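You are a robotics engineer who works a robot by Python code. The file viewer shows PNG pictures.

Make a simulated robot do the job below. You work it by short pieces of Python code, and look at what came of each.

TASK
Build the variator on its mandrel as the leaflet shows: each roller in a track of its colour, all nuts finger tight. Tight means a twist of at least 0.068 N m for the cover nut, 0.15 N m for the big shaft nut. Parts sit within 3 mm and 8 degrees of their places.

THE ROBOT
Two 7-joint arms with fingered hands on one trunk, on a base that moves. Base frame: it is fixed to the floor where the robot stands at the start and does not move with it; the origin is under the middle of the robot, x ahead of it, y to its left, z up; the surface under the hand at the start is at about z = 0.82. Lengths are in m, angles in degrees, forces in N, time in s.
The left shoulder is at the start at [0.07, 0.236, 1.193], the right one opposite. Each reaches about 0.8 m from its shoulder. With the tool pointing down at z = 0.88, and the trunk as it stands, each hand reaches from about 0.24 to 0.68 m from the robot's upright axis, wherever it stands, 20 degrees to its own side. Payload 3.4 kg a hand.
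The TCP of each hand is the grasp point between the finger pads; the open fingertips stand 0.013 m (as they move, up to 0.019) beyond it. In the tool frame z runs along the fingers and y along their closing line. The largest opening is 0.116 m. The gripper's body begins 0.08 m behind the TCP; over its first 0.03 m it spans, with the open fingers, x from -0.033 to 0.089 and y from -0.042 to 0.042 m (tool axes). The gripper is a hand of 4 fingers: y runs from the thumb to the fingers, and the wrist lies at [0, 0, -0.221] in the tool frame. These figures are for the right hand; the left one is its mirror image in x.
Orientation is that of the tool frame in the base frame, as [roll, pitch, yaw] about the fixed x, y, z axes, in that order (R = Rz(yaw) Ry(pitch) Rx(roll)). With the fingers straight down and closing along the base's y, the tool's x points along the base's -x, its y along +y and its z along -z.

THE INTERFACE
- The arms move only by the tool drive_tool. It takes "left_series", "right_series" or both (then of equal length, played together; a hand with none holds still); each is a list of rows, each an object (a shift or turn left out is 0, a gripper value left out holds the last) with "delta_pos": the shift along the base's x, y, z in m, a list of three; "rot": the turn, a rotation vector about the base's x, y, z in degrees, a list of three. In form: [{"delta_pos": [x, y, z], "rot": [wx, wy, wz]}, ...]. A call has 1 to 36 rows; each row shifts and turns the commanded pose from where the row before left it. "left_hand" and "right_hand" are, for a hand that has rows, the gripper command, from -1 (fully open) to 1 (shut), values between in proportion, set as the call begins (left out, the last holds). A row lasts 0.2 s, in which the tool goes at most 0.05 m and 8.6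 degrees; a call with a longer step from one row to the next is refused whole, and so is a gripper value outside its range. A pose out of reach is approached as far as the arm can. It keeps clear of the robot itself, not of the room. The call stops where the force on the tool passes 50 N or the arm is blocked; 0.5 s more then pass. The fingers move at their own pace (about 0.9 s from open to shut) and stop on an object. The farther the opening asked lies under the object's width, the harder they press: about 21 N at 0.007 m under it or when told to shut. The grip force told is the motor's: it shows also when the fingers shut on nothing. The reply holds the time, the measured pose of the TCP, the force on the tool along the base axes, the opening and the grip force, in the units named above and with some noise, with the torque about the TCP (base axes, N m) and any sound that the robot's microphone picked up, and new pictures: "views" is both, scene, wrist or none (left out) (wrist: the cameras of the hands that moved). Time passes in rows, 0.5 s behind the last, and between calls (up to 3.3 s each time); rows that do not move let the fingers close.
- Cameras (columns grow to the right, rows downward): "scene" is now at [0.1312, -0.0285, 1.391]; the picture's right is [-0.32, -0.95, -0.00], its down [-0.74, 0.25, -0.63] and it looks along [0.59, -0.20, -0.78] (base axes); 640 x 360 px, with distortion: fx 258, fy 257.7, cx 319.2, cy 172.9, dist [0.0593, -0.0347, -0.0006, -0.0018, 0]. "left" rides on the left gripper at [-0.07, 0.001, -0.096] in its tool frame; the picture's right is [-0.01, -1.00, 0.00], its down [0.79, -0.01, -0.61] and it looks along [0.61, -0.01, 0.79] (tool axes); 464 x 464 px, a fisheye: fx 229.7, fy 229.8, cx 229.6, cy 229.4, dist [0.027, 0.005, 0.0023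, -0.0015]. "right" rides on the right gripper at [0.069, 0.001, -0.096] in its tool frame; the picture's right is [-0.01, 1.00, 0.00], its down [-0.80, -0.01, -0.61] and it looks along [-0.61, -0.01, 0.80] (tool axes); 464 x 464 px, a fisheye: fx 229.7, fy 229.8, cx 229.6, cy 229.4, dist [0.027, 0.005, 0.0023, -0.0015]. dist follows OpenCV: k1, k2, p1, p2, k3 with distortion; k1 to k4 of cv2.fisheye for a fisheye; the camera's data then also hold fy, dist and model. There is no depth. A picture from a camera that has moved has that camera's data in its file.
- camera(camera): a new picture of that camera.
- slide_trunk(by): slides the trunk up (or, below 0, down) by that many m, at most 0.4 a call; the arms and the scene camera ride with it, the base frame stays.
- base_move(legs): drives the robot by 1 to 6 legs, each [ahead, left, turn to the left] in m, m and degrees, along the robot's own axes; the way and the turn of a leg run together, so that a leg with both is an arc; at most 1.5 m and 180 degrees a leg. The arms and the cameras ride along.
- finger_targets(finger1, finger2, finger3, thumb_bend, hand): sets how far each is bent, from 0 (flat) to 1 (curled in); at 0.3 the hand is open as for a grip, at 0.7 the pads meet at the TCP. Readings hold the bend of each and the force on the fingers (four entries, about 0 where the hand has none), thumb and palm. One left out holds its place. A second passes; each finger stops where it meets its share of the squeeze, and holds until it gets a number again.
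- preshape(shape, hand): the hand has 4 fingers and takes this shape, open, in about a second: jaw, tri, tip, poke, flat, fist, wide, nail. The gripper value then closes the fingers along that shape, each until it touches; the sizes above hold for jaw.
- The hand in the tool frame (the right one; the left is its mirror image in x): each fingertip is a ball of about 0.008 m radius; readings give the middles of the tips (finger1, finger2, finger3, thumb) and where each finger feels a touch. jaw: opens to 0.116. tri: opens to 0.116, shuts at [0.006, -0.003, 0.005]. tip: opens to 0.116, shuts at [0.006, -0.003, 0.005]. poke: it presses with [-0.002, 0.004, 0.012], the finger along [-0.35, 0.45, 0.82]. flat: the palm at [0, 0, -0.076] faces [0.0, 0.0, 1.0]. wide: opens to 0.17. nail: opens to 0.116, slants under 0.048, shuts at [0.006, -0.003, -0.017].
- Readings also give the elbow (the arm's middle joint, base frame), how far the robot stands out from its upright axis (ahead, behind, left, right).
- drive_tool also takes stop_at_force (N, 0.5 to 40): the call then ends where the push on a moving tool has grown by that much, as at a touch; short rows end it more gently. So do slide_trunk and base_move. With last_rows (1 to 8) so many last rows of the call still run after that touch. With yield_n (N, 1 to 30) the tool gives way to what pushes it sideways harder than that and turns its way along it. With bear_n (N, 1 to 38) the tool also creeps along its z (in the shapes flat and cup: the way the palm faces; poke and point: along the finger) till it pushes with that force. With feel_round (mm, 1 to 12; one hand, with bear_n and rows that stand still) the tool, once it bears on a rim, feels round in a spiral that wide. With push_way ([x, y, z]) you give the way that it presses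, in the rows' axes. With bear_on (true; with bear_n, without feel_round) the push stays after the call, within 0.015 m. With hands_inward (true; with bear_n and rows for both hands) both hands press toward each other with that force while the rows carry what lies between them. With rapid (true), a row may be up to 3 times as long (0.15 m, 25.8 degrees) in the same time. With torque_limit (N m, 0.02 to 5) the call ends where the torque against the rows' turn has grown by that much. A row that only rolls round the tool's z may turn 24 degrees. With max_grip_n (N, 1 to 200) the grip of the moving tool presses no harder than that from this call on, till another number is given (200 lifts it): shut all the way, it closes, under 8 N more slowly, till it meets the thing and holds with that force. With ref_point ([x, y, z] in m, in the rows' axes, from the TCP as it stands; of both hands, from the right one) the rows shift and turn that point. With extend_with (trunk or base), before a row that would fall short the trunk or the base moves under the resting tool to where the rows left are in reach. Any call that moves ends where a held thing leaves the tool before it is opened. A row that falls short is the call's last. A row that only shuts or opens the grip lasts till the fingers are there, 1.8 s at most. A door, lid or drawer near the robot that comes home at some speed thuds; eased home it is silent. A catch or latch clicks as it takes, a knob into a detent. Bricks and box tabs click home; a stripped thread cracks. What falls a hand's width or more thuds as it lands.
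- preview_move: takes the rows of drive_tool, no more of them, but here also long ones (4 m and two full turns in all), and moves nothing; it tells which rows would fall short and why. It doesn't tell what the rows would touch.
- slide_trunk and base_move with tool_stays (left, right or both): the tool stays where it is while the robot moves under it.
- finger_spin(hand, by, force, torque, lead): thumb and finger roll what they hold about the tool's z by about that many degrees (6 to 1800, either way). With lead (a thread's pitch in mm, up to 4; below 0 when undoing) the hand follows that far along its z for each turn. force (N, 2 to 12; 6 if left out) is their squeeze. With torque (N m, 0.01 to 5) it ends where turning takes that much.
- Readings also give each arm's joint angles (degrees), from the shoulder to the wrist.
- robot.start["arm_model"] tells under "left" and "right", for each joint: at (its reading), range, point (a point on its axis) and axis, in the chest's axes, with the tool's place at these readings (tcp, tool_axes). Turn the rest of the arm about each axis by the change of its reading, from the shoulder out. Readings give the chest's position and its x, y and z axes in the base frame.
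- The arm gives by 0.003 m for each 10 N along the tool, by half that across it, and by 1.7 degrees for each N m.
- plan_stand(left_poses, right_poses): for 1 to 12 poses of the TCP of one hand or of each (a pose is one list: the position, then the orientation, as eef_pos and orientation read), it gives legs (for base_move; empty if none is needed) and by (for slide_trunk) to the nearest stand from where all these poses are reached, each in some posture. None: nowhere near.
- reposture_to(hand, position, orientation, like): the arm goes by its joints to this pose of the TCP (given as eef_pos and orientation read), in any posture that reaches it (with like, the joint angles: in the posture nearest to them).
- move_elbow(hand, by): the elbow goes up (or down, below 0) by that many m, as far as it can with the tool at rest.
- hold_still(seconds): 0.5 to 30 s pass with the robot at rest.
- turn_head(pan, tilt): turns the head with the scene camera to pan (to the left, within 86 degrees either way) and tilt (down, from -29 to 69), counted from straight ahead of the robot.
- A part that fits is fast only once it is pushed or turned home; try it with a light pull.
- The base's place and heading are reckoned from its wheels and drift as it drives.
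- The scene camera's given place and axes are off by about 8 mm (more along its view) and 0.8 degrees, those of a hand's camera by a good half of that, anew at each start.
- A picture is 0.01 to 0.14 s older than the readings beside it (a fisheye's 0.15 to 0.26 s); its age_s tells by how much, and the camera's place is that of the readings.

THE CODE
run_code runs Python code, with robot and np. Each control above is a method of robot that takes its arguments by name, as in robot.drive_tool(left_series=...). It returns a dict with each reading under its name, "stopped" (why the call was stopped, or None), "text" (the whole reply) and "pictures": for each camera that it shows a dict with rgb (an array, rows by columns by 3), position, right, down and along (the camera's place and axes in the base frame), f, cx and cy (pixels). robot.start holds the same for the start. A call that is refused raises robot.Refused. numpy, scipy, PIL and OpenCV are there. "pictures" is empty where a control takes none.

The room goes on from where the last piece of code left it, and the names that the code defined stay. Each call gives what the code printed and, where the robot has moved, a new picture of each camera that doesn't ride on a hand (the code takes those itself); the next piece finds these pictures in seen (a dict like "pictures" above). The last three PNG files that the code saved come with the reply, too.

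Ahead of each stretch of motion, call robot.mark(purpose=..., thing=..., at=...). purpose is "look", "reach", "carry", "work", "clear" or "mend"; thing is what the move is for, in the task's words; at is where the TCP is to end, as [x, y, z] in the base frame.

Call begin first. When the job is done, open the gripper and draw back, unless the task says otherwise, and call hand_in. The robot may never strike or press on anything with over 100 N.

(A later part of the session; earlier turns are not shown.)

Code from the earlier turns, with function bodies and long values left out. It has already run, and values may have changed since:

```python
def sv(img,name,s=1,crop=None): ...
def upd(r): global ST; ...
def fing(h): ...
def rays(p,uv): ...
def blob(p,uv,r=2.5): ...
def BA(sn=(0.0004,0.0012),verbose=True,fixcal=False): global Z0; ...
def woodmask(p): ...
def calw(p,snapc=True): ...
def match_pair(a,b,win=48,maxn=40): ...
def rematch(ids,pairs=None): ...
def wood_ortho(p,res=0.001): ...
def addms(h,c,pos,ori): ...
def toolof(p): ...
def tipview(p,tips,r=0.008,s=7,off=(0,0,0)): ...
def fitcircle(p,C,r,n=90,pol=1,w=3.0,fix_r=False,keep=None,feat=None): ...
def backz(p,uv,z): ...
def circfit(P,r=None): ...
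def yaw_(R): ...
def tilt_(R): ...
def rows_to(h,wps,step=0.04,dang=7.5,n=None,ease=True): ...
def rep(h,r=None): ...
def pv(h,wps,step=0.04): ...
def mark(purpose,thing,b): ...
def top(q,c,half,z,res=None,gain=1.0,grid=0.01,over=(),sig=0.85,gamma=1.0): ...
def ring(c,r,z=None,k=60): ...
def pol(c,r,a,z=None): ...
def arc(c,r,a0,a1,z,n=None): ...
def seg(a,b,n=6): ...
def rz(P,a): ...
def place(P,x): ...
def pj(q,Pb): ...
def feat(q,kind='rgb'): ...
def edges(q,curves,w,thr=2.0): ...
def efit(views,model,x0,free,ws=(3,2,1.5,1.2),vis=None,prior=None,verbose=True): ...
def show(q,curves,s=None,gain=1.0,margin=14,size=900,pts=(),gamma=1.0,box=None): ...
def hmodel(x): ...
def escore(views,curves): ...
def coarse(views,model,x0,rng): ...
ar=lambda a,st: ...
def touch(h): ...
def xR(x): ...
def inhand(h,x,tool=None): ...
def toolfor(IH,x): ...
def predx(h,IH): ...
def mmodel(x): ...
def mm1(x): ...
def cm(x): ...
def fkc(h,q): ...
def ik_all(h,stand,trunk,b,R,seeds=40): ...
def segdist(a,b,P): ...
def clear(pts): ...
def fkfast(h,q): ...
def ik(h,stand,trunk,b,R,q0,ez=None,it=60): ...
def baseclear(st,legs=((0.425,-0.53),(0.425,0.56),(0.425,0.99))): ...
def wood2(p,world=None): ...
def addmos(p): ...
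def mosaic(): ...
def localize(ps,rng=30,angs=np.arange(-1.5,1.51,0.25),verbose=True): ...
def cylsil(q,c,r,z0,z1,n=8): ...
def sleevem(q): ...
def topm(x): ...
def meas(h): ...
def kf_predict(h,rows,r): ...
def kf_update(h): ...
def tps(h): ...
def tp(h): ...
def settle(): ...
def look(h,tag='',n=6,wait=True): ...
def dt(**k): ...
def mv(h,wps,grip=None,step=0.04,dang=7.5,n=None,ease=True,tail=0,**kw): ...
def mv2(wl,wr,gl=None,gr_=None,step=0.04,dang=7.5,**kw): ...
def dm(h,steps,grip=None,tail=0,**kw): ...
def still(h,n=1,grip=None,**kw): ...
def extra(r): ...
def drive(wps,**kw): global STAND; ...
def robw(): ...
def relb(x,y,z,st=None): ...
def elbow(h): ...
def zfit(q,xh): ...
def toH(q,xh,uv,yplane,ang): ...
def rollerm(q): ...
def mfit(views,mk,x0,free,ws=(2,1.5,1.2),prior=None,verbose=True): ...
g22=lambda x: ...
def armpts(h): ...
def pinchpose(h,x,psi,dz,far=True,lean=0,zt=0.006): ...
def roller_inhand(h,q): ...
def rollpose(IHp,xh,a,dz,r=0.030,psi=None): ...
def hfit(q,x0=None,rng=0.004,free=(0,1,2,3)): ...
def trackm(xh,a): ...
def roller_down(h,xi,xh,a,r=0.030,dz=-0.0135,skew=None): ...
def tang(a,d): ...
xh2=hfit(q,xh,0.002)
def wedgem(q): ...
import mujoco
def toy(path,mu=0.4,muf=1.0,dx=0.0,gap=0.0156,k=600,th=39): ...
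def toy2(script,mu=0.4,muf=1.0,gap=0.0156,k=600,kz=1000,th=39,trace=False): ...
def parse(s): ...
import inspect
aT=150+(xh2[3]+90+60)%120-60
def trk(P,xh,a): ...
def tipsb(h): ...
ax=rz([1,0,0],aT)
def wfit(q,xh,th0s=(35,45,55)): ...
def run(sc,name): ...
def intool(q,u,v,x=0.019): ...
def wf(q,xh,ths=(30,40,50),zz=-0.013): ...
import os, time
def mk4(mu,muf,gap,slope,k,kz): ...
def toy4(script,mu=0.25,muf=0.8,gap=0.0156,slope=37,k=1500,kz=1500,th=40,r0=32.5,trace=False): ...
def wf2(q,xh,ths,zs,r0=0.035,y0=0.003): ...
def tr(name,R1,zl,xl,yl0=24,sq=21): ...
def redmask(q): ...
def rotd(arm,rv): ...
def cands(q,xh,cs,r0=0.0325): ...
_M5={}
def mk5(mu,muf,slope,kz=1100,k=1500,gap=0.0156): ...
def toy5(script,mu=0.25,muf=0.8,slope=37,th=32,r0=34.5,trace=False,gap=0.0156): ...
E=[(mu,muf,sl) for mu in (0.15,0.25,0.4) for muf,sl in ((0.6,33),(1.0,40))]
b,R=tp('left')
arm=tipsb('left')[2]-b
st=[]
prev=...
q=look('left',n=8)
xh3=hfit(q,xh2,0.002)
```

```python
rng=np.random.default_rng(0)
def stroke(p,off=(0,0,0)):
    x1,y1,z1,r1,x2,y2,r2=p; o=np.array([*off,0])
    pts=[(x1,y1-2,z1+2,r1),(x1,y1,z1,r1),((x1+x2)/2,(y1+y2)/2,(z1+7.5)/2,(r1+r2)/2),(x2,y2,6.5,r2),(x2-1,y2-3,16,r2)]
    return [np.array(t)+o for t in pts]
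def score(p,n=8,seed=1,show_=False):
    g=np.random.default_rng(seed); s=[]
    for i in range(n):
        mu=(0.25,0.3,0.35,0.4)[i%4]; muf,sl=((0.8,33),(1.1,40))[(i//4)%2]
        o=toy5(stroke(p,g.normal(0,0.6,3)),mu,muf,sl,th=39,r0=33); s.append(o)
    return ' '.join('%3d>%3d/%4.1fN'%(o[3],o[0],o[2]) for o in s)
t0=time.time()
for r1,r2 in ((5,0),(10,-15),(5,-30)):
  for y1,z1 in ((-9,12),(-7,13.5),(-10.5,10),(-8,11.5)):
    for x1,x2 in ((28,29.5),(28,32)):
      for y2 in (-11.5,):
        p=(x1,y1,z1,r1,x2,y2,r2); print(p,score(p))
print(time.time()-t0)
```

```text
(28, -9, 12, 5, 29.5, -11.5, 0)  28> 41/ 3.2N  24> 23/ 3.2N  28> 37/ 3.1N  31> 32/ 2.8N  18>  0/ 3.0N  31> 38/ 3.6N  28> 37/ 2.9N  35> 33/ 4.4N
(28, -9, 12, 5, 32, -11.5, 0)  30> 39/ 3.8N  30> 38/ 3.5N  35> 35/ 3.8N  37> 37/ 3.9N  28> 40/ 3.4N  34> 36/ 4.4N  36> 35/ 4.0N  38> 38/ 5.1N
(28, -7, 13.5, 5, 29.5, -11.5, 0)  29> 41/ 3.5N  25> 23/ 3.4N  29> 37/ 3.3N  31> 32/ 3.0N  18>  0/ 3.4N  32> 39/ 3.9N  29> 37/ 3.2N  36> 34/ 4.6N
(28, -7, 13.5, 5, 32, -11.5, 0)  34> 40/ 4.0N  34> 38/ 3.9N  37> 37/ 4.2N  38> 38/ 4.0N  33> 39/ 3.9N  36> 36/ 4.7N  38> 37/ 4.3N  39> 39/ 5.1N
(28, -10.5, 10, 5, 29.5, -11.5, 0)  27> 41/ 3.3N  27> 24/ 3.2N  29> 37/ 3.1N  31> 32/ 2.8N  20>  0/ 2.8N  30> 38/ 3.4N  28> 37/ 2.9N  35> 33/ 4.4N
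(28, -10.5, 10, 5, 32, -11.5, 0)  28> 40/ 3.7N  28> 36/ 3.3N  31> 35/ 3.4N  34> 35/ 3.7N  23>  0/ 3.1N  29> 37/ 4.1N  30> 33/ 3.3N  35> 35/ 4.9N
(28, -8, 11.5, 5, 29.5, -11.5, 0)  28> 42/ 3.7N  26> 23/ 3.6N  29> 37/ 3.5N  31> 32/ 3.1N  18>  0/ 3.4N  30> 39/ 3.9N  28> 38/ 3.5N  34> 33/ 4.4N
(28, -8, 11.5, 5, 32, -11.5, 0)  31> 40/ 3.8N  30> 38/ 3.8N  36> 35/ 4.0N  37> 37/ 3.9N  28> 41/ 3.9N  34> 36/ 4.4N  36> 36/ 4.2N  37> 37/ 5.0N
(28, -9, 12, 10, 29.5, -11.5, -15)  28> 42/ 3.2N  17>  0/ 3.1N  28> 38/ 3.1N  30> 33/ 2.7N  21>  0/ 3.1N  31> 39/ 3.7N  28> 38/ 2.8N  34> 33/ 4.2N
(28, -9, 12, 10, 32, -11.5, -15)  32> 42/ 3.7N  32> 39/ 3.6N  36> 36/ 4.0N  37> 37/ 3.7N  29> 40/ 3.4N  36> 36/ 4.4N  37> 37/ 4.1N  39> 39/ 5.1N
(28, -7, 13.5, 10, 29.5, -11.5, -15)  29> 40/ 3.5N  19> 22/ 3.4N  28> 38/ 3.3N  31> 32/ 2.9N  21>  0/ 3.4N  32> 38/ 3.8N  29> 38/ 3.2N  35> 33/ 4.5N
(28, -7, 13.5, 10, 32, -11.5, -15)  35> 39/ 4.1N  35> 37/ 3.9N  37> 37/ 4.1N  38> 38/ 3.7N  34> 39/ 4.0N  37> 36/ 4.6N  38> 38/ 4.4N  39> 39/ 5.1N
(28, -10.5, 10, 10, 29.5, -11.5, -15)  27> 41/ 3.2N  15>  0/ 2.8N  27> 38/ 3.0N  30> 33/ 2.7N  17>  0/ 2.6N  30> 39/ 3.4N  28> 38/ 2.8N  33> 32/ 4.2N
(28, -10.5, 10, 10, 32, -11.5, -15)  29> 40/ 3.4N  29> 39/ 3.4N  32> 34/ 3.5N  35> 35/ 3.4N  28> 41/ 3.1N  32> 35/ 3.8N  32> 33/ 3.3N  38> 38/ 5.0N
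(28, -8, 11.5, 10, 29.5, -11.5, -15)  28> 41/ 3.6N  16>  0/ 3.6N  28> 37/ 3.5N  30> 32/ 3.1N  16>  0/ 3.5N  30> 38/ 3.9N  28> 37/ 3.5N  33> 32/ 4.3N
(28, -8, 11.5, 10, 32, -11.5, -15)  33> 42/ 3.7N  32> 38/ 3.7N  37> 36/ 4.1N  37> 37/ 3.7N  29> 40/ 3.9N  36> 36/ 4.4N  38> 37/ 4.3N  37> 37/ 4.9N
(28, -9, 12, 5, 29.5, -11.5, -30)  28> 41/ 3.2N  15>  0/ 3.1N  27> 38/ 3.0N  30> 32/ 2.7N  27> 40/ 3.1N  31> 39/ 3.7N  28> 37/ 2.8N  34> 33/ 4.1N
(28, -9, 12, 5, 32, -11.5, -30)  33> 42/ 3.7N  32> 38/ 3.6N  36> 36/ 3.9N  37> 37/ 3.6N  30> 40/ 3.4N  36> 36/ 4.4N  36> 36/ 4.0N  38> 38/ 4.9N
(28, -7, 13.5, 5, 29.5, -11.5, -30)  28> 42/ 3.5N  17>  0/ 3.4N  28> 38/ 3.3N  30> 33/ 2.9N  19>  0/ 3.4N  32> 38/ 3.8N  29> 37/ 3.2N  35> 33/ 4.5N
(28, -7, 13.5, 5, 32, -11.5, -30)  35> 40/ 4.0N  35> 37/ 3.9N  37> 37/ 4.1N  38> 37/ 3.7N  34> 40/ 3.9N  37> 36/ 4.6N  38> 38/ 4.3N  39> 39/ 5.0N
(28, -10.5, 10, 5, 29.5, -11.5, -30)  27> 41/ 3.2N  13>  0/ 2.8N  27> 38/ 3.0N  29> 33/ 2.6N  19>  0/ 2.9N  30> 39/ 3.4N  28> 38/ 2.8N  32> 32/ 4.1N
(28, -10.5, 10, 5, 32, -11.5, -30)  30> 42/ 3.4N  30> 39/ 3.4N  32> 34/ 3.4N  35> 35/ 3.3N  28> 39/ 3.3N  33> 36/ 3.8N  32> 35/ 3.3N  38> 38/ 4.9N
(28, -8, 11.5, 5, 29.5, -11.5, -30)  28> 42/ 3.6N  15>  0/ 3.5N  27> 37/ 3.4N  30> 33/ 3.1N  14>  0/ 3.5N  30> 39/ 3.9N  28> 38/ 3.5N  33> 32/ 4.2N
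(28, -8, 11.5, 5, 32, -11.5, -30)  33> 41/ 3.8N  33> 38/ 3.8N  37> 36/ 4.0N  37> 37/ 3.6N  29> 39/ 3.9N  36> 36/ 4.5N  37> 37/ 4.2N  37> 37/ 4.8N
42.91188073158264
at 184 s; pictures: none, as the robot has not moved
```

```python
def stroke(p,off=(0,0,0)):
    x1,y1,x2,y2,z2,r2,rx,ry=p; o=np.array([*off,0])
    pts=[(x1,-13.5,8.2,4),(x1,y1,7.5,4),(x2,y2,z2,r2),(x2+rx,y2+ry,15,r2)]
    return [np.array(t)+o for t in pts]
t0=time.time()
for x1 in (24,25.5,27):
  for y1,y2 in ((-11,-11),(-9.5,-11),(-9.5,-9.5),(-8,-9.5),(-8,-8)):
    for x2 in (30,32.5):
        p=(x1,y1,x2,y2,7,0,0,-3); print(p,score(p))
print(time.time()-t0)
```

```text
(24, -11, 30, -11, 7, 0, 0, -3)  19>  0/ 3.2N  21>  0/ 3.2N  21>  0/ 3.2N  21>  0/ 2.9N  17>  0/ 3.3N  15>  0/ 3.7N  15>  0/ 3.4N  16>  0/ 4.8N
(24, -11, 32.5, -11, 7, 0, 0, -3)  17>  0/ 4.9N  17>  0/ 3.5N  17>  0/ 4.0N  17>  0/ 4.6N  14>  0/ 4.1N  12>  6/ 5.6N   8>  1/ 4.6N   9>  0/ 5.5N
(24, -9.5, 30, -11, 7, 0, 0, -3)  18>  0/ 4.4N  20>  0/ 4.3N  20>  0/ 4.4N  20>  0/ 4.3N  17>  0/ 4.0N  14>  0/ 4.5N  13>  0/ 4.0N  15>  0/ 4.9N
(24, -9.5, 32.5, -11, 7, 0, 0, -3)  17>  0/ 4.8N  16>  0/ 4.3N  15>  0/ 4.4N  17>  0/ 4.5N  14>  0/ 4.1N  11>  5/ 5.6N   8>  1/ 4.6N   9>  0/ 5.6N
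(24, -9.5, 30, -9.5, 7, 0, 0, -3)  23> 49/ 4.9N  24> 42/ 4.9N  24> 41/ 5.1N  24> 37/ 4.9N  18>  0/ 4.7N  19>  0/ 5.3N  19>  0/ 5.2N  22>  0/ 6.7N
(24, -9.5, 32.5, -9.5, 7, 0, 0, -3)  20>  0/ 5.5N  21>  0/ 5.3N  20>  0/ 5.5N  20>  0/ 5.4N  17>  0/ 5.1N  15>  0/ 6.1N  14>  0/ 6.2N  16>  9/ 7.3N
(24, -8, 30, -9.5, 7, 0, 0, -3)  22> 48/ 5.9N  24> 46/ 5.8N  23> 40/ 5.9N  23> 35/ 5.8N  18>  0/ 5.4N  18>  0/ 6.0N  18>  0/ 5.5N  22>  0/ 6.8N
(24, -8, 32.5, -9.5, 7, 0, 0, -3)  20>  0/ 5.9N  21>  0/ 5.8N  19>  0/ 5.9N  20>  0/ 5.8N  17>  0/ 5.4N  14>  0/ 6.2N  13>  0/ 6.3N  15>  9/ 7.4N
(24, -8, 30, -8, 7, 0, 0, -3)  26> 48/ 6.6N  29> 45/ 6.5N  28> 40/ 6.8N  29> 39/ 6.8N  22> 49/ 6.4N  23> 48/ 7.1N  24> 13/ 7.0N  30> 18/ 8.6N
(24, -8, 32.5, -8, 7, 0, 0, -3)  24> 50/ 6.7N  27> 47/ 6.8N  25> 42/ 7.3N  25> 22/ 7.4N  21> 47/ 6.5N  20> 13/ 7.6N  20> 12/ 7.8N  23> 17/ 9.0N
(25.5, -11, 30, -11, 7, 0, 0, -3)  21> 46/ 3.1N  23> 41/ 3.3N  23> 37/ 3.2N  24> 35/ 3.1N  18>  0/ 3.3N  18>  0/ 3.4N  19>  0/ 3.2N  19>  0/ 4.4N
(25.5, -11, 32.5, -11, 7, 0, 0, -3)  20>  0/ 4.9N  18>  0/ 3.6N  19>  0/ 4.1N  21>  0/ 4.6N  12>  0/ 4.2N  14>  5/ 5.4N  11>  0/ 4.3N  11>  0/ 5.1N
(25.5, -9.5, 30, -11, 7, 0, 0, -3)  21> 44/ 4.8N  22> 43/ 4.9N  23> 39/ 4.7N  26> 35/ 4.8N  17>  0/ 4.3N  18>  0/ 4.6N  17>  0/ 4.3N  19>  0/ 5.1N
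(25.5, -9.5, 32.5, -11, 7, 0, 0, -3)  20>  0/ 4.8N  17>  0/ 4.9N  18>  0/ 4.7N  19>  0/ 4.8N  13>  0/ 4.3N  14>  5/ 5.4N   9>  0/ 4.4N  11>  0/ 5.1N
(25.5, -9.5, 30, -9.5, 7, 0, 0, -3)  24> 45/ 4.9N  25> 42/ 5.0N  25> 40/ 4.9N  27> 38/ 4.8N  19>  0/ 4.8N  21>  0/ 5.1N  21>  0/ 5.1N  27>  0/ 6.3N
(25.5, -9.5, 32.5, -9.5, 7, 0, 0, -3)  22>  0/ 5.5N  22> 46/ 5.4N  22>  0/ 5.4N  22>  0/ 5.2N  16>  0/ 5.3N  16>  0/ 6.0N  15>  0/ 5.7N  18>  0/ 6.8N
(25.5, -8, 30, -9.5, 7, 0, 0, -3)  23> 47/ 6.5N  24> 41/ 6.2N  25> 40/ 6.4N  27> 37/ 6.5N  19>  0/ 5.9N  21>  0/ 6.3N  21>  0/ 5.9N  27>  0/ 6.6N
(25.5, -8, 32.5, -9.5, 7, 0, 0, -3)  22>  0/ 6.5N  22>  0/ 6.3N  21>  0/ 6.4N  21>  0/ 6.5N  15>  0/ 5.9N  16>  0/ 6.3N  14>  0/ 5.9N  18>  7/ 6.9N
(25.5, -8, 30, -8, 7, 0, 0, -3)  26> 43/ 6.6N  27> 43/ 6.8N  28> 41/ 6.7N  28> 37/ 6.5N  23> 48/ 6.6N  25> 45/ 6.9N  26> 43/ 6.9N  32> 39/ 8.1N
(25.5, -8, 32.5, -8, 7, 0, 0, -3)  25> 48/ 6.6N  26> 44/ 7.0N  27> 43/ 7.2N  27> 37/ 7.1N  20> 51/ 6.9N  21> 14/ 7.5N  21> 13/ 7.6N  26> 17/ 8.6N
(27, -11, 30, -11, 7, 0, 0, -3)  22> 45/ 3.1N  23> 41/ 3.3N  27> 36/ 3.3N  28> 34/ 3.2N  23>  0/ 3.1N  24>  0/ 3.2N  25>  0/ 2.9N  27>  0/ 4.1N
(27, -11, 32.5, -11, 7, 0, 0, -3)  21> 46/ 4.9N  21>  0/ 3.6N  23> 39/ 4.1N  25> 34/ 4.6N  16>  0/ 4.0N  20>  0/ 5.5N  16>  0/ 3.8N  15>  0/ 4.5N
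(27, -9.5, 30, -11, 7, 0, 0, -3)  21> 43/ 4.7N  23> 39/ 5.0N  26> 36/ 5.0N  28> 34/ 4.9N  22>  0/ 4.4N  23>  0/ 4.5N  24>  0/ 4.7N  27>  0/ 5.0N
(27, -9.5, 32.5, -11, 7, 0, 0, -3)  21> 44/ 4.7N  21>  0/ 5.0N  22> 38/ 5.0N  24> 34/ 4.9N  16>  0/ 4.4N  19>  0/ 5.5N  15>  0/ 4.7N  15>  0/ 5.1N
(27, -9.5, 30, -9.5, 7, 0, 0, -3)  24> 45/ 4.8N  26> 42/ 5.1N  26> 40/ 5.0N  28> 36/ 4.9N  22> 49/ 4.5N  23> 44/ 4.6N  26> 41/ 4.7N  30> 37/ 6.0N
(27, -9.5, 32.5, -9.5, 7, 0, 0, -3)  23> 47/ 5.6N  25> 45/ 5.1N  24> 41/ 5.1N  25> 38/ 5.4N  18>  0/ 5.1N  20>  0/ 5.9N  19>  0/ 5.1N  22>  0/ 6.3N
(27, -8, 30, -9.5, 7, 0, 0, -3)  24> 45/ 6.4N  25> 42/ 6.7N  26> 40/ 6.5N  27> 37/ 6.3N  22> 48/ 6.2N  23> 45/ 6.3N  25> 41/ 6.3N  30> 38/ 6.7N
(27, -8, 32.5, -9.5, 7, 0, 0, -3)  23> 49/ 6.4N  24> 45/ 6.7N  24> 42/ 6.5N  25> 38/ 6.3N  17>  0/ 6.2N  20>  0/ 6.3N  19>  0/ 6.3N  22>  0/ 6.7N
(27, -8, 30, -8, 7, 0, 0, -3)  27> 46/ 6.6N  28> 44/ 6.7N  29> 42/ 6.8N  30> 39/ 6.5N  24> 48/ 6.2N  26> 45/ 6.5N  27> 42/ 6.3N  33> 39/ 7.4N
(27, -8, 32.5, -8, 7, 0, 0, -3)  26> 47/ 6.6N  27> 41/ 6.7N  27> 41/ 6.8N  27> 39/ 6.5N  22> 50/ 6.7N  24> 48/ 7.1N  25> 13/ 7.0N  30> 20/ 8.1N
39.69405460357666
at 184 s; pictures: none, as the robot has not moved
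```

```python
dm('left',[(rz([-0.0024,-0.0016,0.0013],aT),0,2),(rz([-0.0056,0,-0.0016],aT),0,3)],tail=1)
q=look('left',n=8); xh3=hfit(q,xh2,0.002); fing('left'); touch('left')
print(np.round(trk(tipsb('left'),xh3,150)*1e3,1))
xs=wf2(q,xh3,(38,48),(-0.0133,),r0=0.033,y0=0.0015)
sv(show(q,trackm(xh3,150)+wedgem(q)(xs[0]),box=np.concatenate(trackm(xh3,150)),margin=35,gain=1.6),'b.png')
```

```text
left t=185.8 at [ 0.4767 -0.4589  0.8845] yaw 149.7 tilt [-2.2 -4.3] F [1.4 2.9 5.4] M [ 0.04 -0.14  0.07] w 0.1711 g 2.6 j [  88  136 -106  117  -92   76   56]
fit [0.5132, -0.4796, 0.887, -89.7996, 0.0, 0.0] n 332 med px 0.28 sd [0.09, 0.08, 0.13, 0.13]
left fingers w 0.1711 bend [0.0, 0.61, 0.65, 0.0] tips [[-0.0189, 0.0939, -0.0129], [0.0184, 0.0216, 0.0042], [0.0187, -0.0149, 0.0043], [-0.0198, -0.0915, -0.0118]] ff [0.1, 0.1, 0.4, 0.0, 0.1, 0.0]
touch [None, None, [0.0153, -0.0175, 0.013], None] meanF [0.71 0.86 1.88]
[[ 61.6  92.4  18.1]
 [ 23.6  22.1  -4.9]
 [ 23.  -14.2  -8.1]
 [ 61.  -92.2   1.2]]
fit [0.4858, -0.4656, 0.8737, 60.0433, 41.5433, 0.0] n 122 med px 0.31 sd [0.12, 0.17, 1.33]
[ 30.8   1.5 -13.3]
fit [0.4858, -0.4654, 0.8737, 60.0433, 42.8844, 0.0] n 118 med px 0.33 sd [0.13, 0.2, 1.35]
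[ 30.8   1.3 -13.3]
at 186 s; pictures: scene, b.png
```

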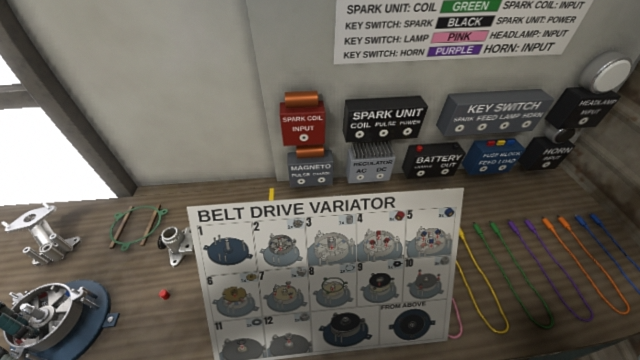

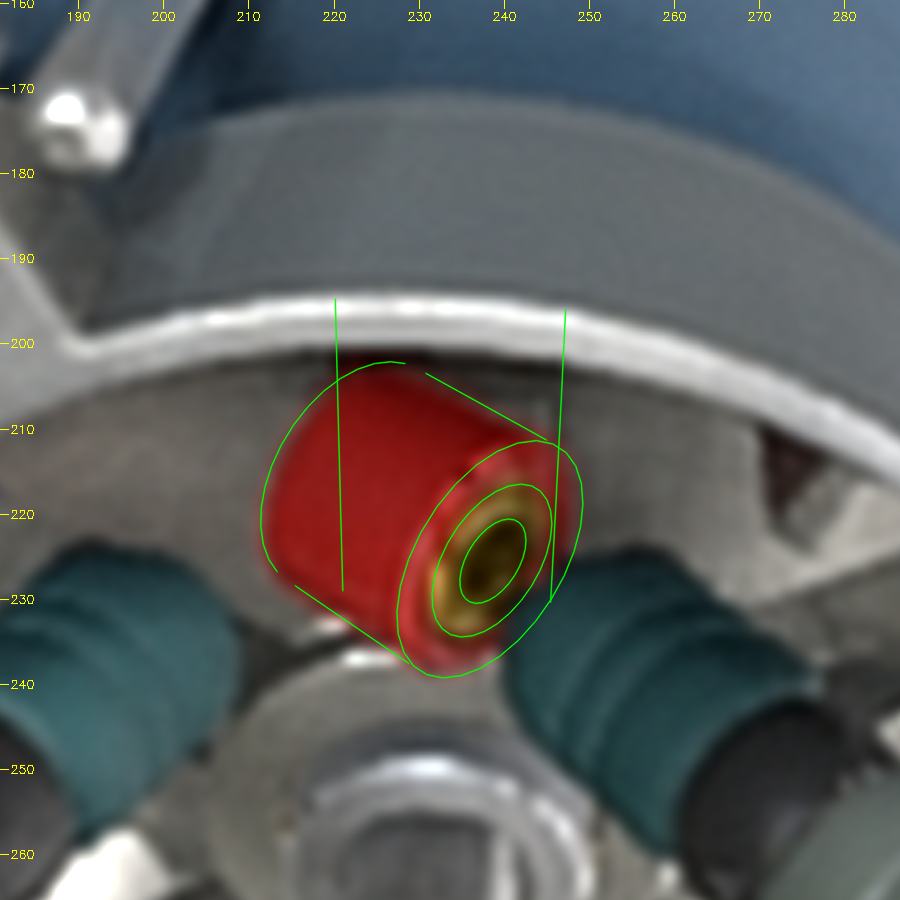

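```python
def score2(pts,r0=30.8,n=8,seed=1):
    g=np.random.default_rng(seed); s=[]
    for i in range(n):
        mu=(0.22,0.28,0.33,0.4)[i%4]; muf,sl=((0.8,33),(1.1,40))[(i//4)%2]; o=np.r_[g.normal(0,0.5,3),0]
        s.append(toy5([np.array(t)+o for t in pts],mu,muf,sl,th=40,r0=r0))
    return ' '.join('%3d>%3d/%4.1fN'%(o[3],o[0],o[2]) for o in s)
for y1 in (-11.5,-10.5):
  for x2,y2 in ((30,-11),(31.5,-11),(33,-11),(31.5,-10),(33,-10),(31.5,-12)):
    print(y1,x2,y2,score2([(23,-14.2,8.5,4),(23,y1,8,4),(x2,y2,7,4),(x2,y2-3,15,4)]))
for x2,y2 in ((30,-11),(31.5,-11),(33,-11)):
    print('two',x2,y2,score2([(23,-14.2,8.5,4),(23,-12,8,4),(26.5,-12,8,4),(26,-14,8.5,4),(23.5,-14,8.5,4),(23.5,-11,8,4),(x2,y2,7,4),(x2,y2-3,15,4)]))
```

```text
-11.5 30 -11  21>  0/ 3.1N  22> 44/ 3.0N  23> 40/ 3.0N  23> 36/ 2.7N  17>  0/ 3.1N  17>  0/ 3.4N  17>  0/ 3.2N  18>  0/ 4.3N
-11.5 31.5 -11  20>  0/ 3.9N  20>  0/ 3.3N  20>  0/ 3.3N  21>  0/ 3.6N  14>  0/ 3.4N  15>  0/ 4.3N  12>  0/ 3.6N  13>  0/ 4.7N
-11.5 33 -11  20>  0/ 5.9N  20>  0/ 4.8N  20>  0/ 5.3N  21>  0/ 5.9N  15>  0/ 5.4N  15>  7/ 6.8N  12>  4/ 5.6N  11>  5/ 5.8N
-11.5 31.5 -10  22>  0/ 4.5N  23> 47/ 4.4N  23> 44/ 4.5N  23>  0/ 4.3N  17>  0/ 4.2N  17>  0/ 4.8N  16>  0/ 4.8N  18>  0/ 5.9N
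-11.5 33 -10  22>  0/ 6.2N  21>  0/ 5.1N  22>  0/ 5.7N  23> 37/ 6.1N  17>  0/ 5.9N  17>  9/ 6.8N  14>  4/ 5.9N  13>  0/ 6.4N
-11.5 31.5 -12  19>  0/ 3.3N  18>  0/ 2.2N  19>  0/ 2.7N  21>  0/ 3.2N  12>  0/ 3.0N  13>  0/ 4.3N  10>  0/ 2.9N   9>  0/ 3.6N
-10.5 30 -11  21>  0/ 3.2N  22> 45/ 3.2N  22> 41/ 3.2N  23> 23/ 3.2N  17>  0/ 3.1N  17>  0/ 3.4N  16>  0/ 3.3N  17>  0/ 4.4N
-10.5 31.5 -11  20>  0/ 3.8N  19>  0/ 3.3N  19>  0/ 3.3N  20>  0/ 3.6N  15>  0/ 3.3N  14>  0/ 4.3N  11>  0/ 3.8N  13>  0/ 4.8N
-10.5 33 -11  20>  0/ 5.8N  19>  0/ 4.7N  20>  0/ 5.2N  21>  0/ 5.8N  15>  0/ 5.4N  15>  7/ 6.8N  11>  4/ 5.6N  10>  5/ 5.8N
-10.5 31.5 -10  21>  0/ 4.5N  22>  0/ 4.5N  22> 44/ 4.5N  22>  0/ 4.4N  16>  0/ 4.2N  16>  0/ 4.8N  15>  0/ 5.0N  17>  0/ 5.9N
-10.5 33 -10  22>  0/ 6.1N  21>  0/ 5.1N  21>  0/ 5.6N  22> 35/ 6.0N  17>  0/ 5.8N  17>  9/ 6.7N  13>  5/ 5.9N  13>  0/ 6.4N
-10.5 31.5 -12  19>  0/ 3.3N  17>  0/ 3.1N  18>  0/ 3.2N  20>  0/ 3.2N  13>  0/ 3.0N  13>  0/ 4.3N  10>  0/ 3.0N   9>  0/ 3.9N
two 30 -11   0>  0/ 5.9N  19>  0/ 2.3N  21>  0/ 2.3N  18>  0/ 2.8N   0>  0/ 5.1N   1>  0/ 4.7N  16>  0/ 3.3N  11>  0/ 5.1N
two 31.5 -11   0>  0/ 6.2N  18>  0/ 2.4N  19>  0/ 2.4N  15>  0/ 3.5N   0>  0/ 5.4N   1>  0/ 5.7N  12>  0/ 3.7N   7>  0/ 6.0N
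two 33 -11   0>  0/ 7.7N  18>  0/ 3.8N  20>  0/ 4.6N  16>  4/ 5.7N   0>  0/ 7.0N   2>  0/ 7.5N  11>  4/ 5.5N   7>  6/ 6.4N
at 186 s; pictures: none, as the robot has not moved
```

```python
dm('left',[(rz([0.0003,0.003,0],aT),0,3),(rz([0.0075,-0.0003,-0.0002],aT),0,6)],tail=1)
q=look('left',n=8); xh3=hfit(q,xh2,0.002); fing('left'); touch('left')
print(np.round(trk(tipsb('left'),xh3,150)*1e3,1))
cands(q,xh3,((12,6),(18,6),(24,6),(30,6)),r0=0.037)
```

```text
left t=189.0 at [ 0.4687 -0.4573  0.8842] yaw 149.7 tilt [-2.2 -4.3] F [-0.1 -0.2 -0.3] M [-0.02  0.04 -0.04] w 0.1711 g 0.2 j [  87  138 -106  118  -92   76   55]
fit [0.5136, -0.4795, 0.8863, -89.4484, 0.0, 0.0] n 324 med px 0.29 sd [0.14, 0.09, 0.16, 0.13]
left fingers w 0.1711 bend [0.0, 0.61, 0.66, 0.0] tips [[-0.0189, 0.0939, -0.0129], [0.0184, 0.0216, 0.0042], [0.019, -0.0154, 0.0053], [-0.0198, -0.0915, -0.0118]] ff [0.0, 0.0, 0.9, 0.0, 0.0, 0.0]
touch [None, None, [0.0193, -0.0089, 0.0094], None] meanF [-0.07  0.25  0.31]
[[ 70.2  94.7  18.9]
 [ 31.8  24.7  -4.2]
 [ 30.7 -12.1  -8.5]
 [ 68.5 -89.9   1.8]]
fit [0.482, -0.464, 0.8753, 60.0433, 12.0, 0.0] n 108 med px 0.41 sd [0.2, 0.19]
12 [ 35.2   2.  -11. ] right bottom corner y -6.7 z -1.3
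fit [0.4824, -0.4642, 0.8753, 60.0433, 18.0, 0.0] n 105 med px 0.48 sd [0.19, 0.16]
18 [ 34.8   2.  -11. ] right bottom corner y -7.4 z -0.4
fit [0.4818, -0.4633, 0.8753, 60.0433, 24.0, 0.0] n 107 med px 0.44 sd [0.2, 0.19]
24 [ 35.7   1.5 -11. ] right bottom corner y -8.6 z 0.6
fit [0.4819, -0.4643, 0.8753, 60.0433, 30.0, 0.0] n 109 med px 0.36 sd [0.14, 0.16]
30 [ 35.1   2.3 -11. ] right bottom corner y -8.2 z 1.7
at 190 s; pictures: scene, b.png
```

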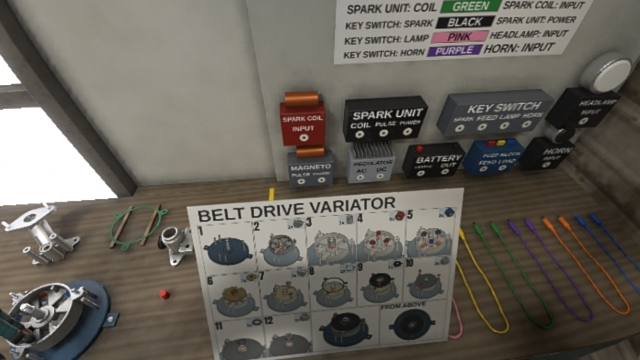

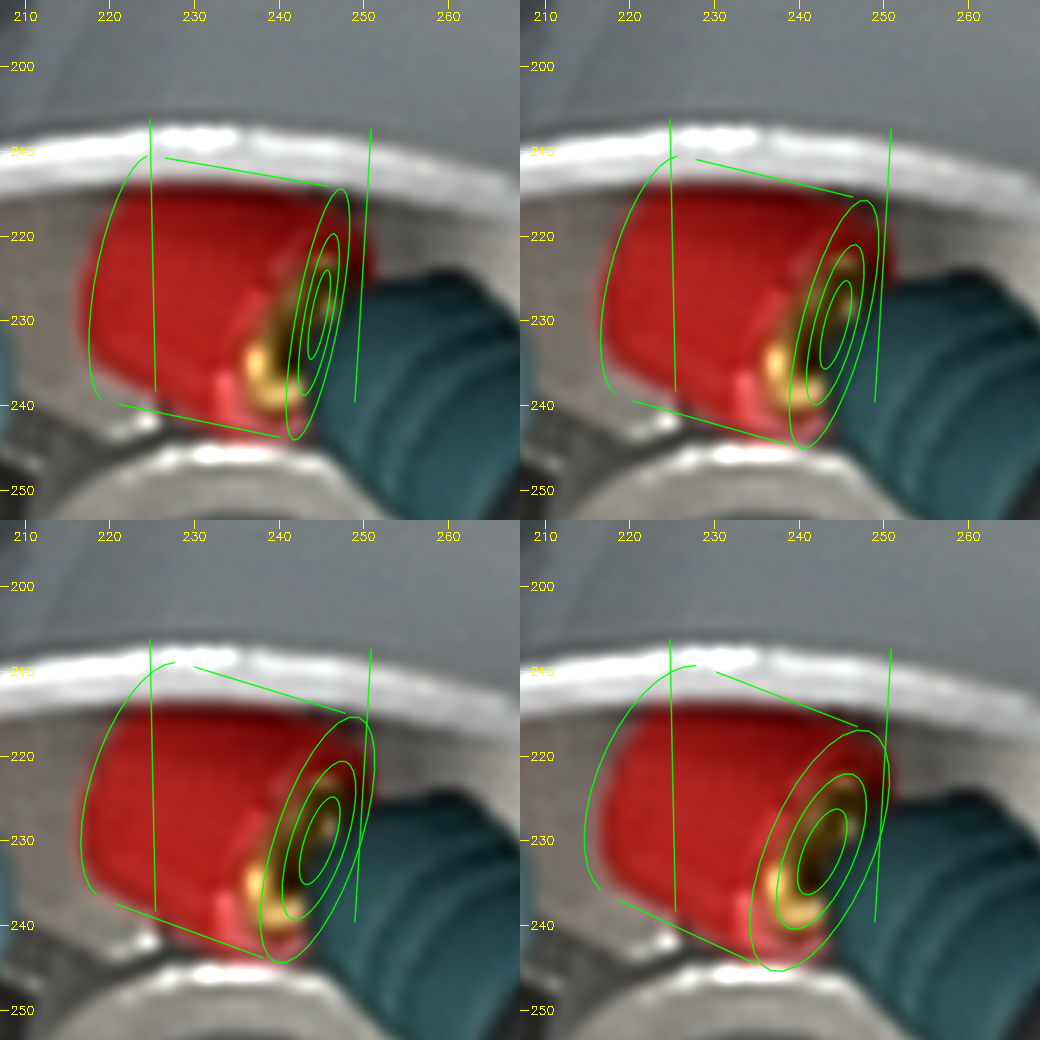

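```python
dm('left',[(rz([-0.001,-0.003,0.0004],aT),0,2),(rz([-0.0058,0,0],aT),0,2),(rz([0,0.0052,-0.0004],aT),0,4)],tail=1)
q=look('left',n=8); xh3=hfit(q,xh2,0.002); fing('left'); touch('left')
print(np.round(trk(tipsb('left'),xh3,150)*1e3,1))
cands(q,xh3,((24,5),(30,4.5),(36,4),(42,4)),r0=0.034)
```

```text
left t=192.0 at [ 0.4737 -0.4625  0.8843] yaw 149.8 tilt [-2.3 -4.4] F [2.4 2.1 1.2] M [ 0.01 -0.09  0.01] w 0.1711 g 1.7 j [  88  138 -106  119  -93   77   57]
fit [0.5138, -0.4822, 0.8866, -89.1673, 0.0, 0.0] n 317 med px 0.23 sd [0.1, 0.08, 0.13, 0.12]
left fingers w 0.1711 bend [0.0, 0.61, 0.67, 0.0] tips [[-0.0189, 0.0939, -0.0129], [0.0184, 0.0216, 0.0042], [0.0197, -0.0125, 0.0027], [-0.0198, -0.0915, -0.0118]] ff [0.1, 0.0, 2.6, 0.0, 0.0, 0.1]
touch [None, None, [0.0189, -0.0079, 0.0076], None] meanF [2.21 2.68 1.54]
[[ 65.3  93.9  18.5]
 [ 26.8  23.9  -4.4]
 [ 24.9 -10.2  -5.7]
 [ 63.1 -90.8   2. ]]
fit [0.4825, -0.467, 0.8746, 60.0433, 24.0, 0.0] n 106 med px 0.43 sd [0.24, 0.16]
24 [ 34.8   2.  -12. ] right bottom corner y -8.1 z -0.4
fit [0.4835, -0.4678, 0.8741, 60.0433, 30.0, 0.0] n 106 med px 0.39 sd [0.15, 0.16]
30 [ 33.5   2.1 -12.5] right bottom corner y -8.4 z 0.2
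fit [0.4838, -0.4681, 0.8736, 60.0433, 36.0, 0.0] n 114 med px 0.42 sd [0.15, 0.18]
36 [ 33.1   2.3 -13. ] right bottom corner y -8.7 z 0.8
fit [0.4837, -0.468, 0.8736, 60.0433, 42.0, 0.0] n 117 med px 0.30 sd [0.15, 0.14]
42 [ 33.3   2.2 -13. ] right bottom corner y -9.0 z 2.0
at 193 s; pictures: scene, b.png
```

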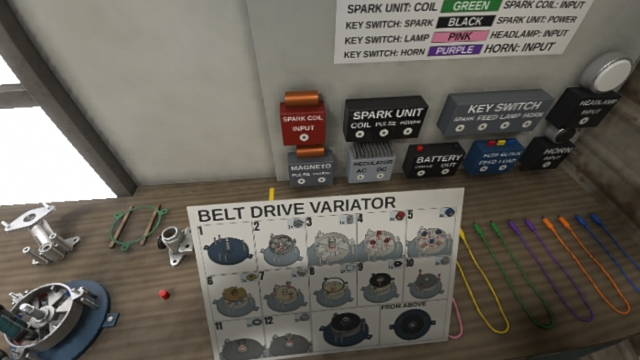

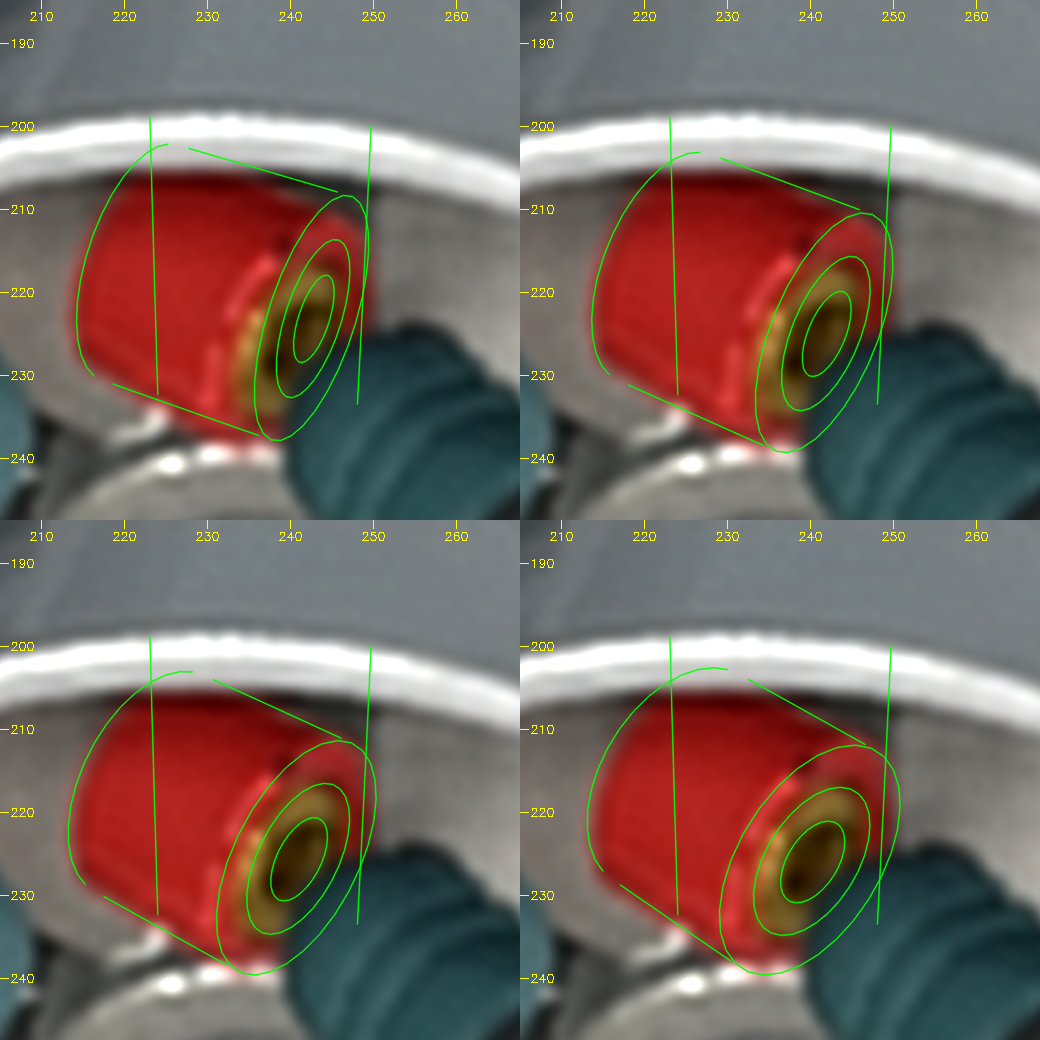

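```python
st0=[(24.9,-14,11.3,4),(24.9,-9,11.3,4)]
for name,pts in (('diag',[(31.5,-10,6.5,4)]),('diag-11',[(31.5,-11,6.5,4)]),('down first',[(25.5,-10,7,4),(31.5,-10.5,6.5,4)]),('out first',[(30,-9,11,4),(31.5,-11,6.5,4)]),('out first2',[(31.5,-9,11.3,4),(31.5,-11.5,6.5,4)]),('out3',[(33,-8,11.3,4),(32,-11,6.5,4)]),('out4',[(33,-6,11.3,4),(32,-11,6.5,4)]),('only out',[(32,-10,11.3,4)])):
    e=pts[-1]; print('%-11s'%name,score2(st0+pts+[(e[0],e[1]-3,16,4)],r0=33.3))
print(toy5(st0+[(28,-9,11.3,4),(31.5,-9,11.3,4),(31.5,-10.2,9,4),(31.5,-11.5,6.5,4),(31.5,-14,16,4)],0.28,0.9,35,th=40,r0=33.3,trace=True))
```

```text
diag         13>  0/ 5.4N  15>  0/ 5.5N  16>  0/ 5.5N  30> 35/ 5.0N   9>  0/ 5.5N   9>  0/ 5.9N   9>  0/ 5.7N  28>  0/ 6.7N
diag-11      12>  0/ 4.4N  13>  0/ 4.2N  14>  0/ 4.0N  27> 32/ 3.5N   8>  0/ 4.5N   7>  0/ 5.1N   6>  0/ 4.5N  29>  0/ 5.0N
down first   16>  0/ 4.6N  17>  0/ 4.3N  18>  0/ 4.3N  20> 22/ 4.3N  13>  0/ 4.6N  14>  0/ 4.8N  15>  0/ 4.4N  16>  0/ 5.6N
out first    13>  0/ 4.2N  12>  0/ 4.1N  11>  0/ 4.1N  15>  0/ 3.7N   8>  0/ 4.1N   9>  0/ 4.6N   5>  0/ 4.6N   7>  0/ 5.4N
out first2   16>  0/ 3.7N  11>  0/ 3.2N  13>  0/ 3.3N  19>  0/ 3.3N  11>  0/ 3.5N  12>  0/ 4.3N   6>  0/ 3.8N   6>  0/ 4.6N
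out3         19>  0/ 4.4N  14>  0/ 4.2N  17>  0/ 4.3N  22>  0/ 4.2N  17>  0/ 4.4N  15>  0/ 5.1N  10>  0/ 5.0N   8>  0/ 5.9N
out4         19>  0/ 5.5N  16>  0/ 5.8N  18>  0/ 6.0N  20>  0/ 6.2N  18>  0/ 5.8N  18>  0/ 6.4N  11>  0/ 6.8N   7>  0/ 7.8N
only out     24>  0/ 2.7N  26>  0/ 2.8N  29>  0/ 2.8N  33> 35/ 2.5N  20>  0/ 2.5N  18>  0/ 2.8N  18>  0/ 2.7N  21>  0/ 3.2N
[33.3  2.2  4.2] 44 [ 24.9 -10.6  12.1] [ 0.1  2.4 -0.8  0. ]
[35.8  3.   5.2] 37 [ 27.4 -10.2  12.3] [ 1.2  1.8 -1.1 -0. ]
[38.7  3.5  6.8] 27 [ 30.5 -10.2  12.5] [ 1.9  1.9 -1.4 -0. ]
[38.8  2.5  6.2] 17 [ 30.8 -11.7  10.4] [ 1.4  2.2 -1.6 -0. ]
[38.7  2.1  5.9] 13 [ 30.8 -12.2   9.4] [ 1.4  1.1 -3.2  0. ]
[28.1  0.7 -1.5] 0 [ 31.5 -14.   15.6] [-0.  -0.   0.4 -0. ]
(np.float64(-3.261277419371581e-05), np.float64(-1.5040448427330262), np.float64(3.646694619490305), np.float64(13.193185963855203))
at 193 s; pictures: none, as the robot has not moved
```

```python
dm('left',[(rz([0.0062,0,0],aT),0,5)],tail=0)
fing('left'); touch('left')
q=look('left',n=8,wait=False); xh3=hfit(q,xh2,0.002)
print(np.round(trk(tipsb('left'),xh3,150)*1e3,1))
cands(q,xh3,((18,6.5),(24,6.5),(30,6),(36,5)),r0=0.038)
```

```text
left t=194.2 at [ 0.4685 -0.4588  0.8845] yaw 149.8 tilt [-2.2 -4.2] F [3.  2.  2.8] M [ 0.01 -0.07  0.  ] w 0.1711 g 2.6 j [  87  139 -106  119  -93   76   56]
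left fingers w 0.1711 bend [0.0, 0.61, 0.66, 0.0] tips [[-0.0189, 0.0939, -0.0129], [0.0184, 0.0216, 0.0042], [0.0194, -0.0141, 0.0048], [-0.0198, -0.0915, -0.0118]] ff [0.0, 0.0, 4.2, 0.1, 0.1, 0.0]
touch [None, None, [0.0179, -0.0122, 0.0102], None] meanF None
fit [0.5148, -0.48, 0.8876, -89.1419, 0.0, 0.0] n 320 med px 0.28 sd [0.14, 0.09, 0.15, 0.13]
[[ 72.1  96.5  17.2]
 [ 33.5  26.5  -5.6]
 [ 31.8  -9.   -9.1]
 [ 69.7 -88.2   1.1]]
fit [0.4806, -0.4641, 0.8771, 60.0433, 18.0, 0.0] n 92 med px 0.40 sd [0.22, 0.18]
18 [ 37.6   2.7 -10.5] right bottom corner y -6.7 z 0.1
fit [0.4809, -0.4641, 0.8771, 60.0433, 24.0, 0.0] n 92 med px 0.32 sd [0.19, 0.16]
24 [ 37.3   2.6 -10.5] right bottom corner y -7.5 z 1.1
fit [0.4819, -0.464, 0.8766, 60.0433, 30.0, 0.0] n 86 med px 0.30 sd [0.18, 0.14]
30 [ 36.6   2.  -11. ] right bottom corner y -8.6 z 1.7
fit [0.4832, -0.4647, 0.8756, 60.0433, 36.0, 0.0] n 93 med px 0.32 sd [0.18, 0.15]
36 [ 35.    1.9 -12. ] right bottom corner y -9.0 z 1.8
at 194 s; pictures: scene, b.png
```

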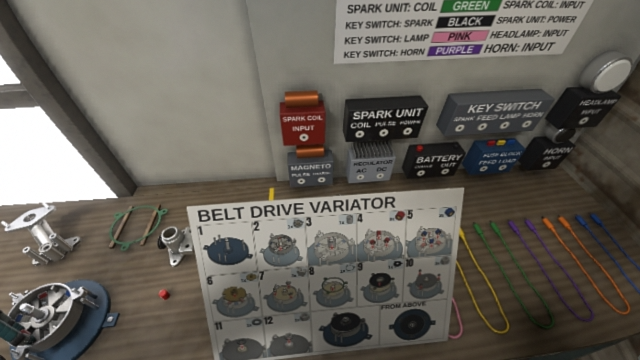

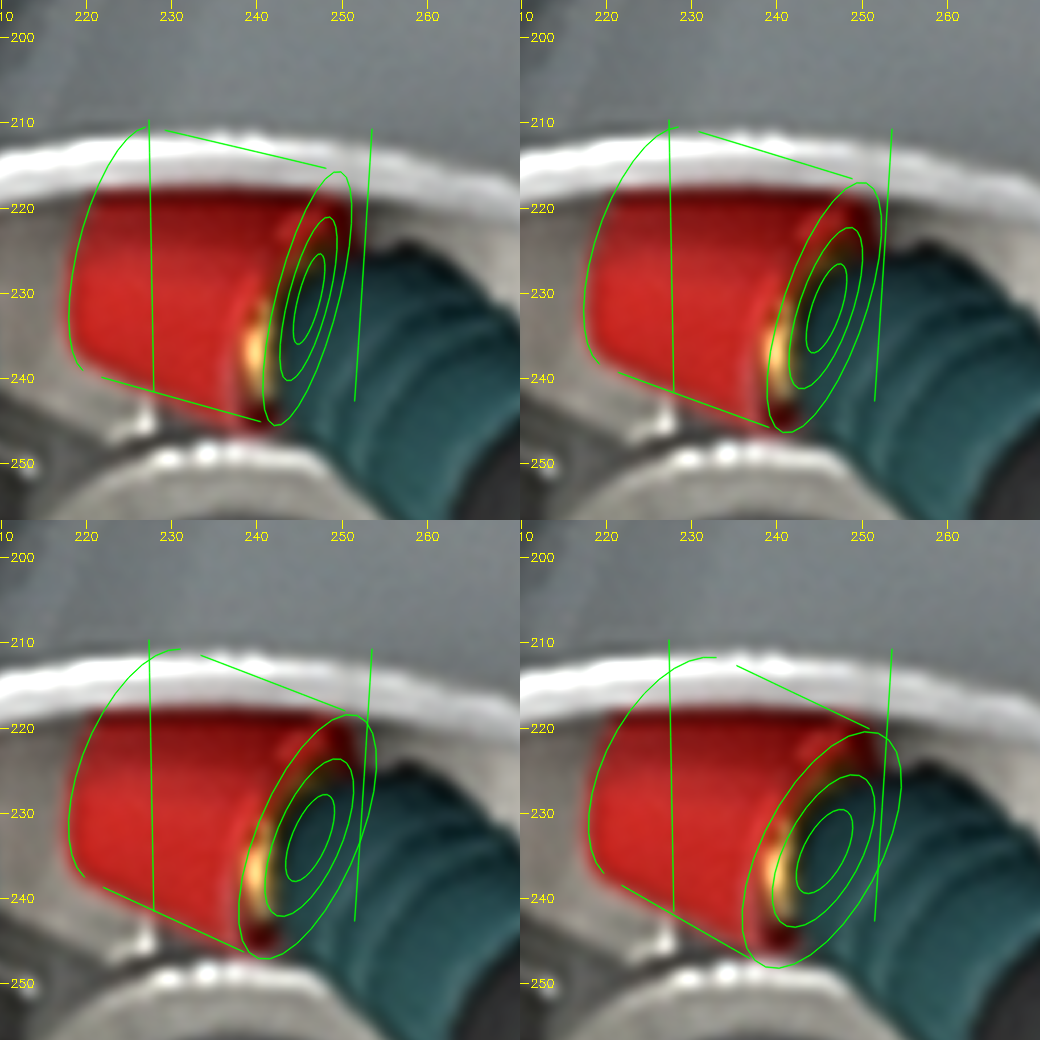

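```python
b,R=tp('left'); arm=tipsb('left')[2]-b
dm('left',[(rz([0.0012,-0.0014,-0.0003],aT)-rotd(arm,ax*-4.5),ax*-4.5,5)],tail=1)
q=look('left',n=8); xh3=hfit(q,xh2,0.002); fing('left'); touch('left')
print(np.round(trk(tipsb('left'),xh3,150)*1e3,1))
cands(q,xh3,((10,5),(16,5.5),(22,6),(28,6)),r0=0.037)
```

```text
left t=196.1 at [ 0.4671 -0.4572  0.883 ] yaw 149.8 tilt [ 0.  -0.2] F [2.  0.4 4.6] M [ 0.01 -0.11  0.  ] w 0.1711 g 2.6 j [  86  141 -106  123  -98   73   59]
fit [0.514, -0.4802, 0.8873, -89.2366, 0.0, 0.0] n 328 med px 0.29 sd [0.14, 0.1, 0.16, 0.13]
left fingers w 0.1711 bend [0.0, 0.62, 0.65, 0.0] tips [[-0.0189, 0.0939, -0.0129], [0.0183, 0.0193, 0.0037], [0.0194, -0.0155, 0.0038], [-0.0198, -0.0915, -0.0118]] ff [0.0, 3.6, 1.3, 0.0, 0.1, 0.0]
touch [None, [0.0163, 0.0229, 0.0111], [0.0126, -0.0246, -0.0023], None] meanF [ 0.87 -0.22  3.26]
[[ 72.2  97.2   8.9]
 [ 33.8  23.2  -7.7]
 [ 32.1 -11.6  -7.9]
 [ 70.1 -88.2   7.5]]
fit [0.4796, -0.4644, 0.8753, 60.0433, 10.0, 0.0] n 106 med px 0.32 sd [0.2, 0.15]
10 [ 37.8   3.1 -12. ] right bottom corner y -5.4 z -2.6
fit [0.4805, -0.4643, 0.8758, 60.0433, 16.0, 0.0] n 107 med px 0.36 sd [0.21, 0.19]
16 [ 37.    2.5 -11.5] right bottom corner y -6.7 z -1.2
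fit [0.4809, -0.4645, 0.8763, 60.0433, 22.0, 0.0] n 110 med px 0.44 sd [0.22, 0.19]
22 [ 36.6   2.5 -11. ] right bottom corner y -7.4 z 0.3
fit [0.4811, -0.4649, 0.8763, 60.0433, 28.0, 0.0] n 111 med px 0.28 sd [0.14, 0.13]
28 [ 36.2   2.7 -11. ] right bottom corner y -7.7 z 1.3
at 197 s; pictures: scene, b.png
```

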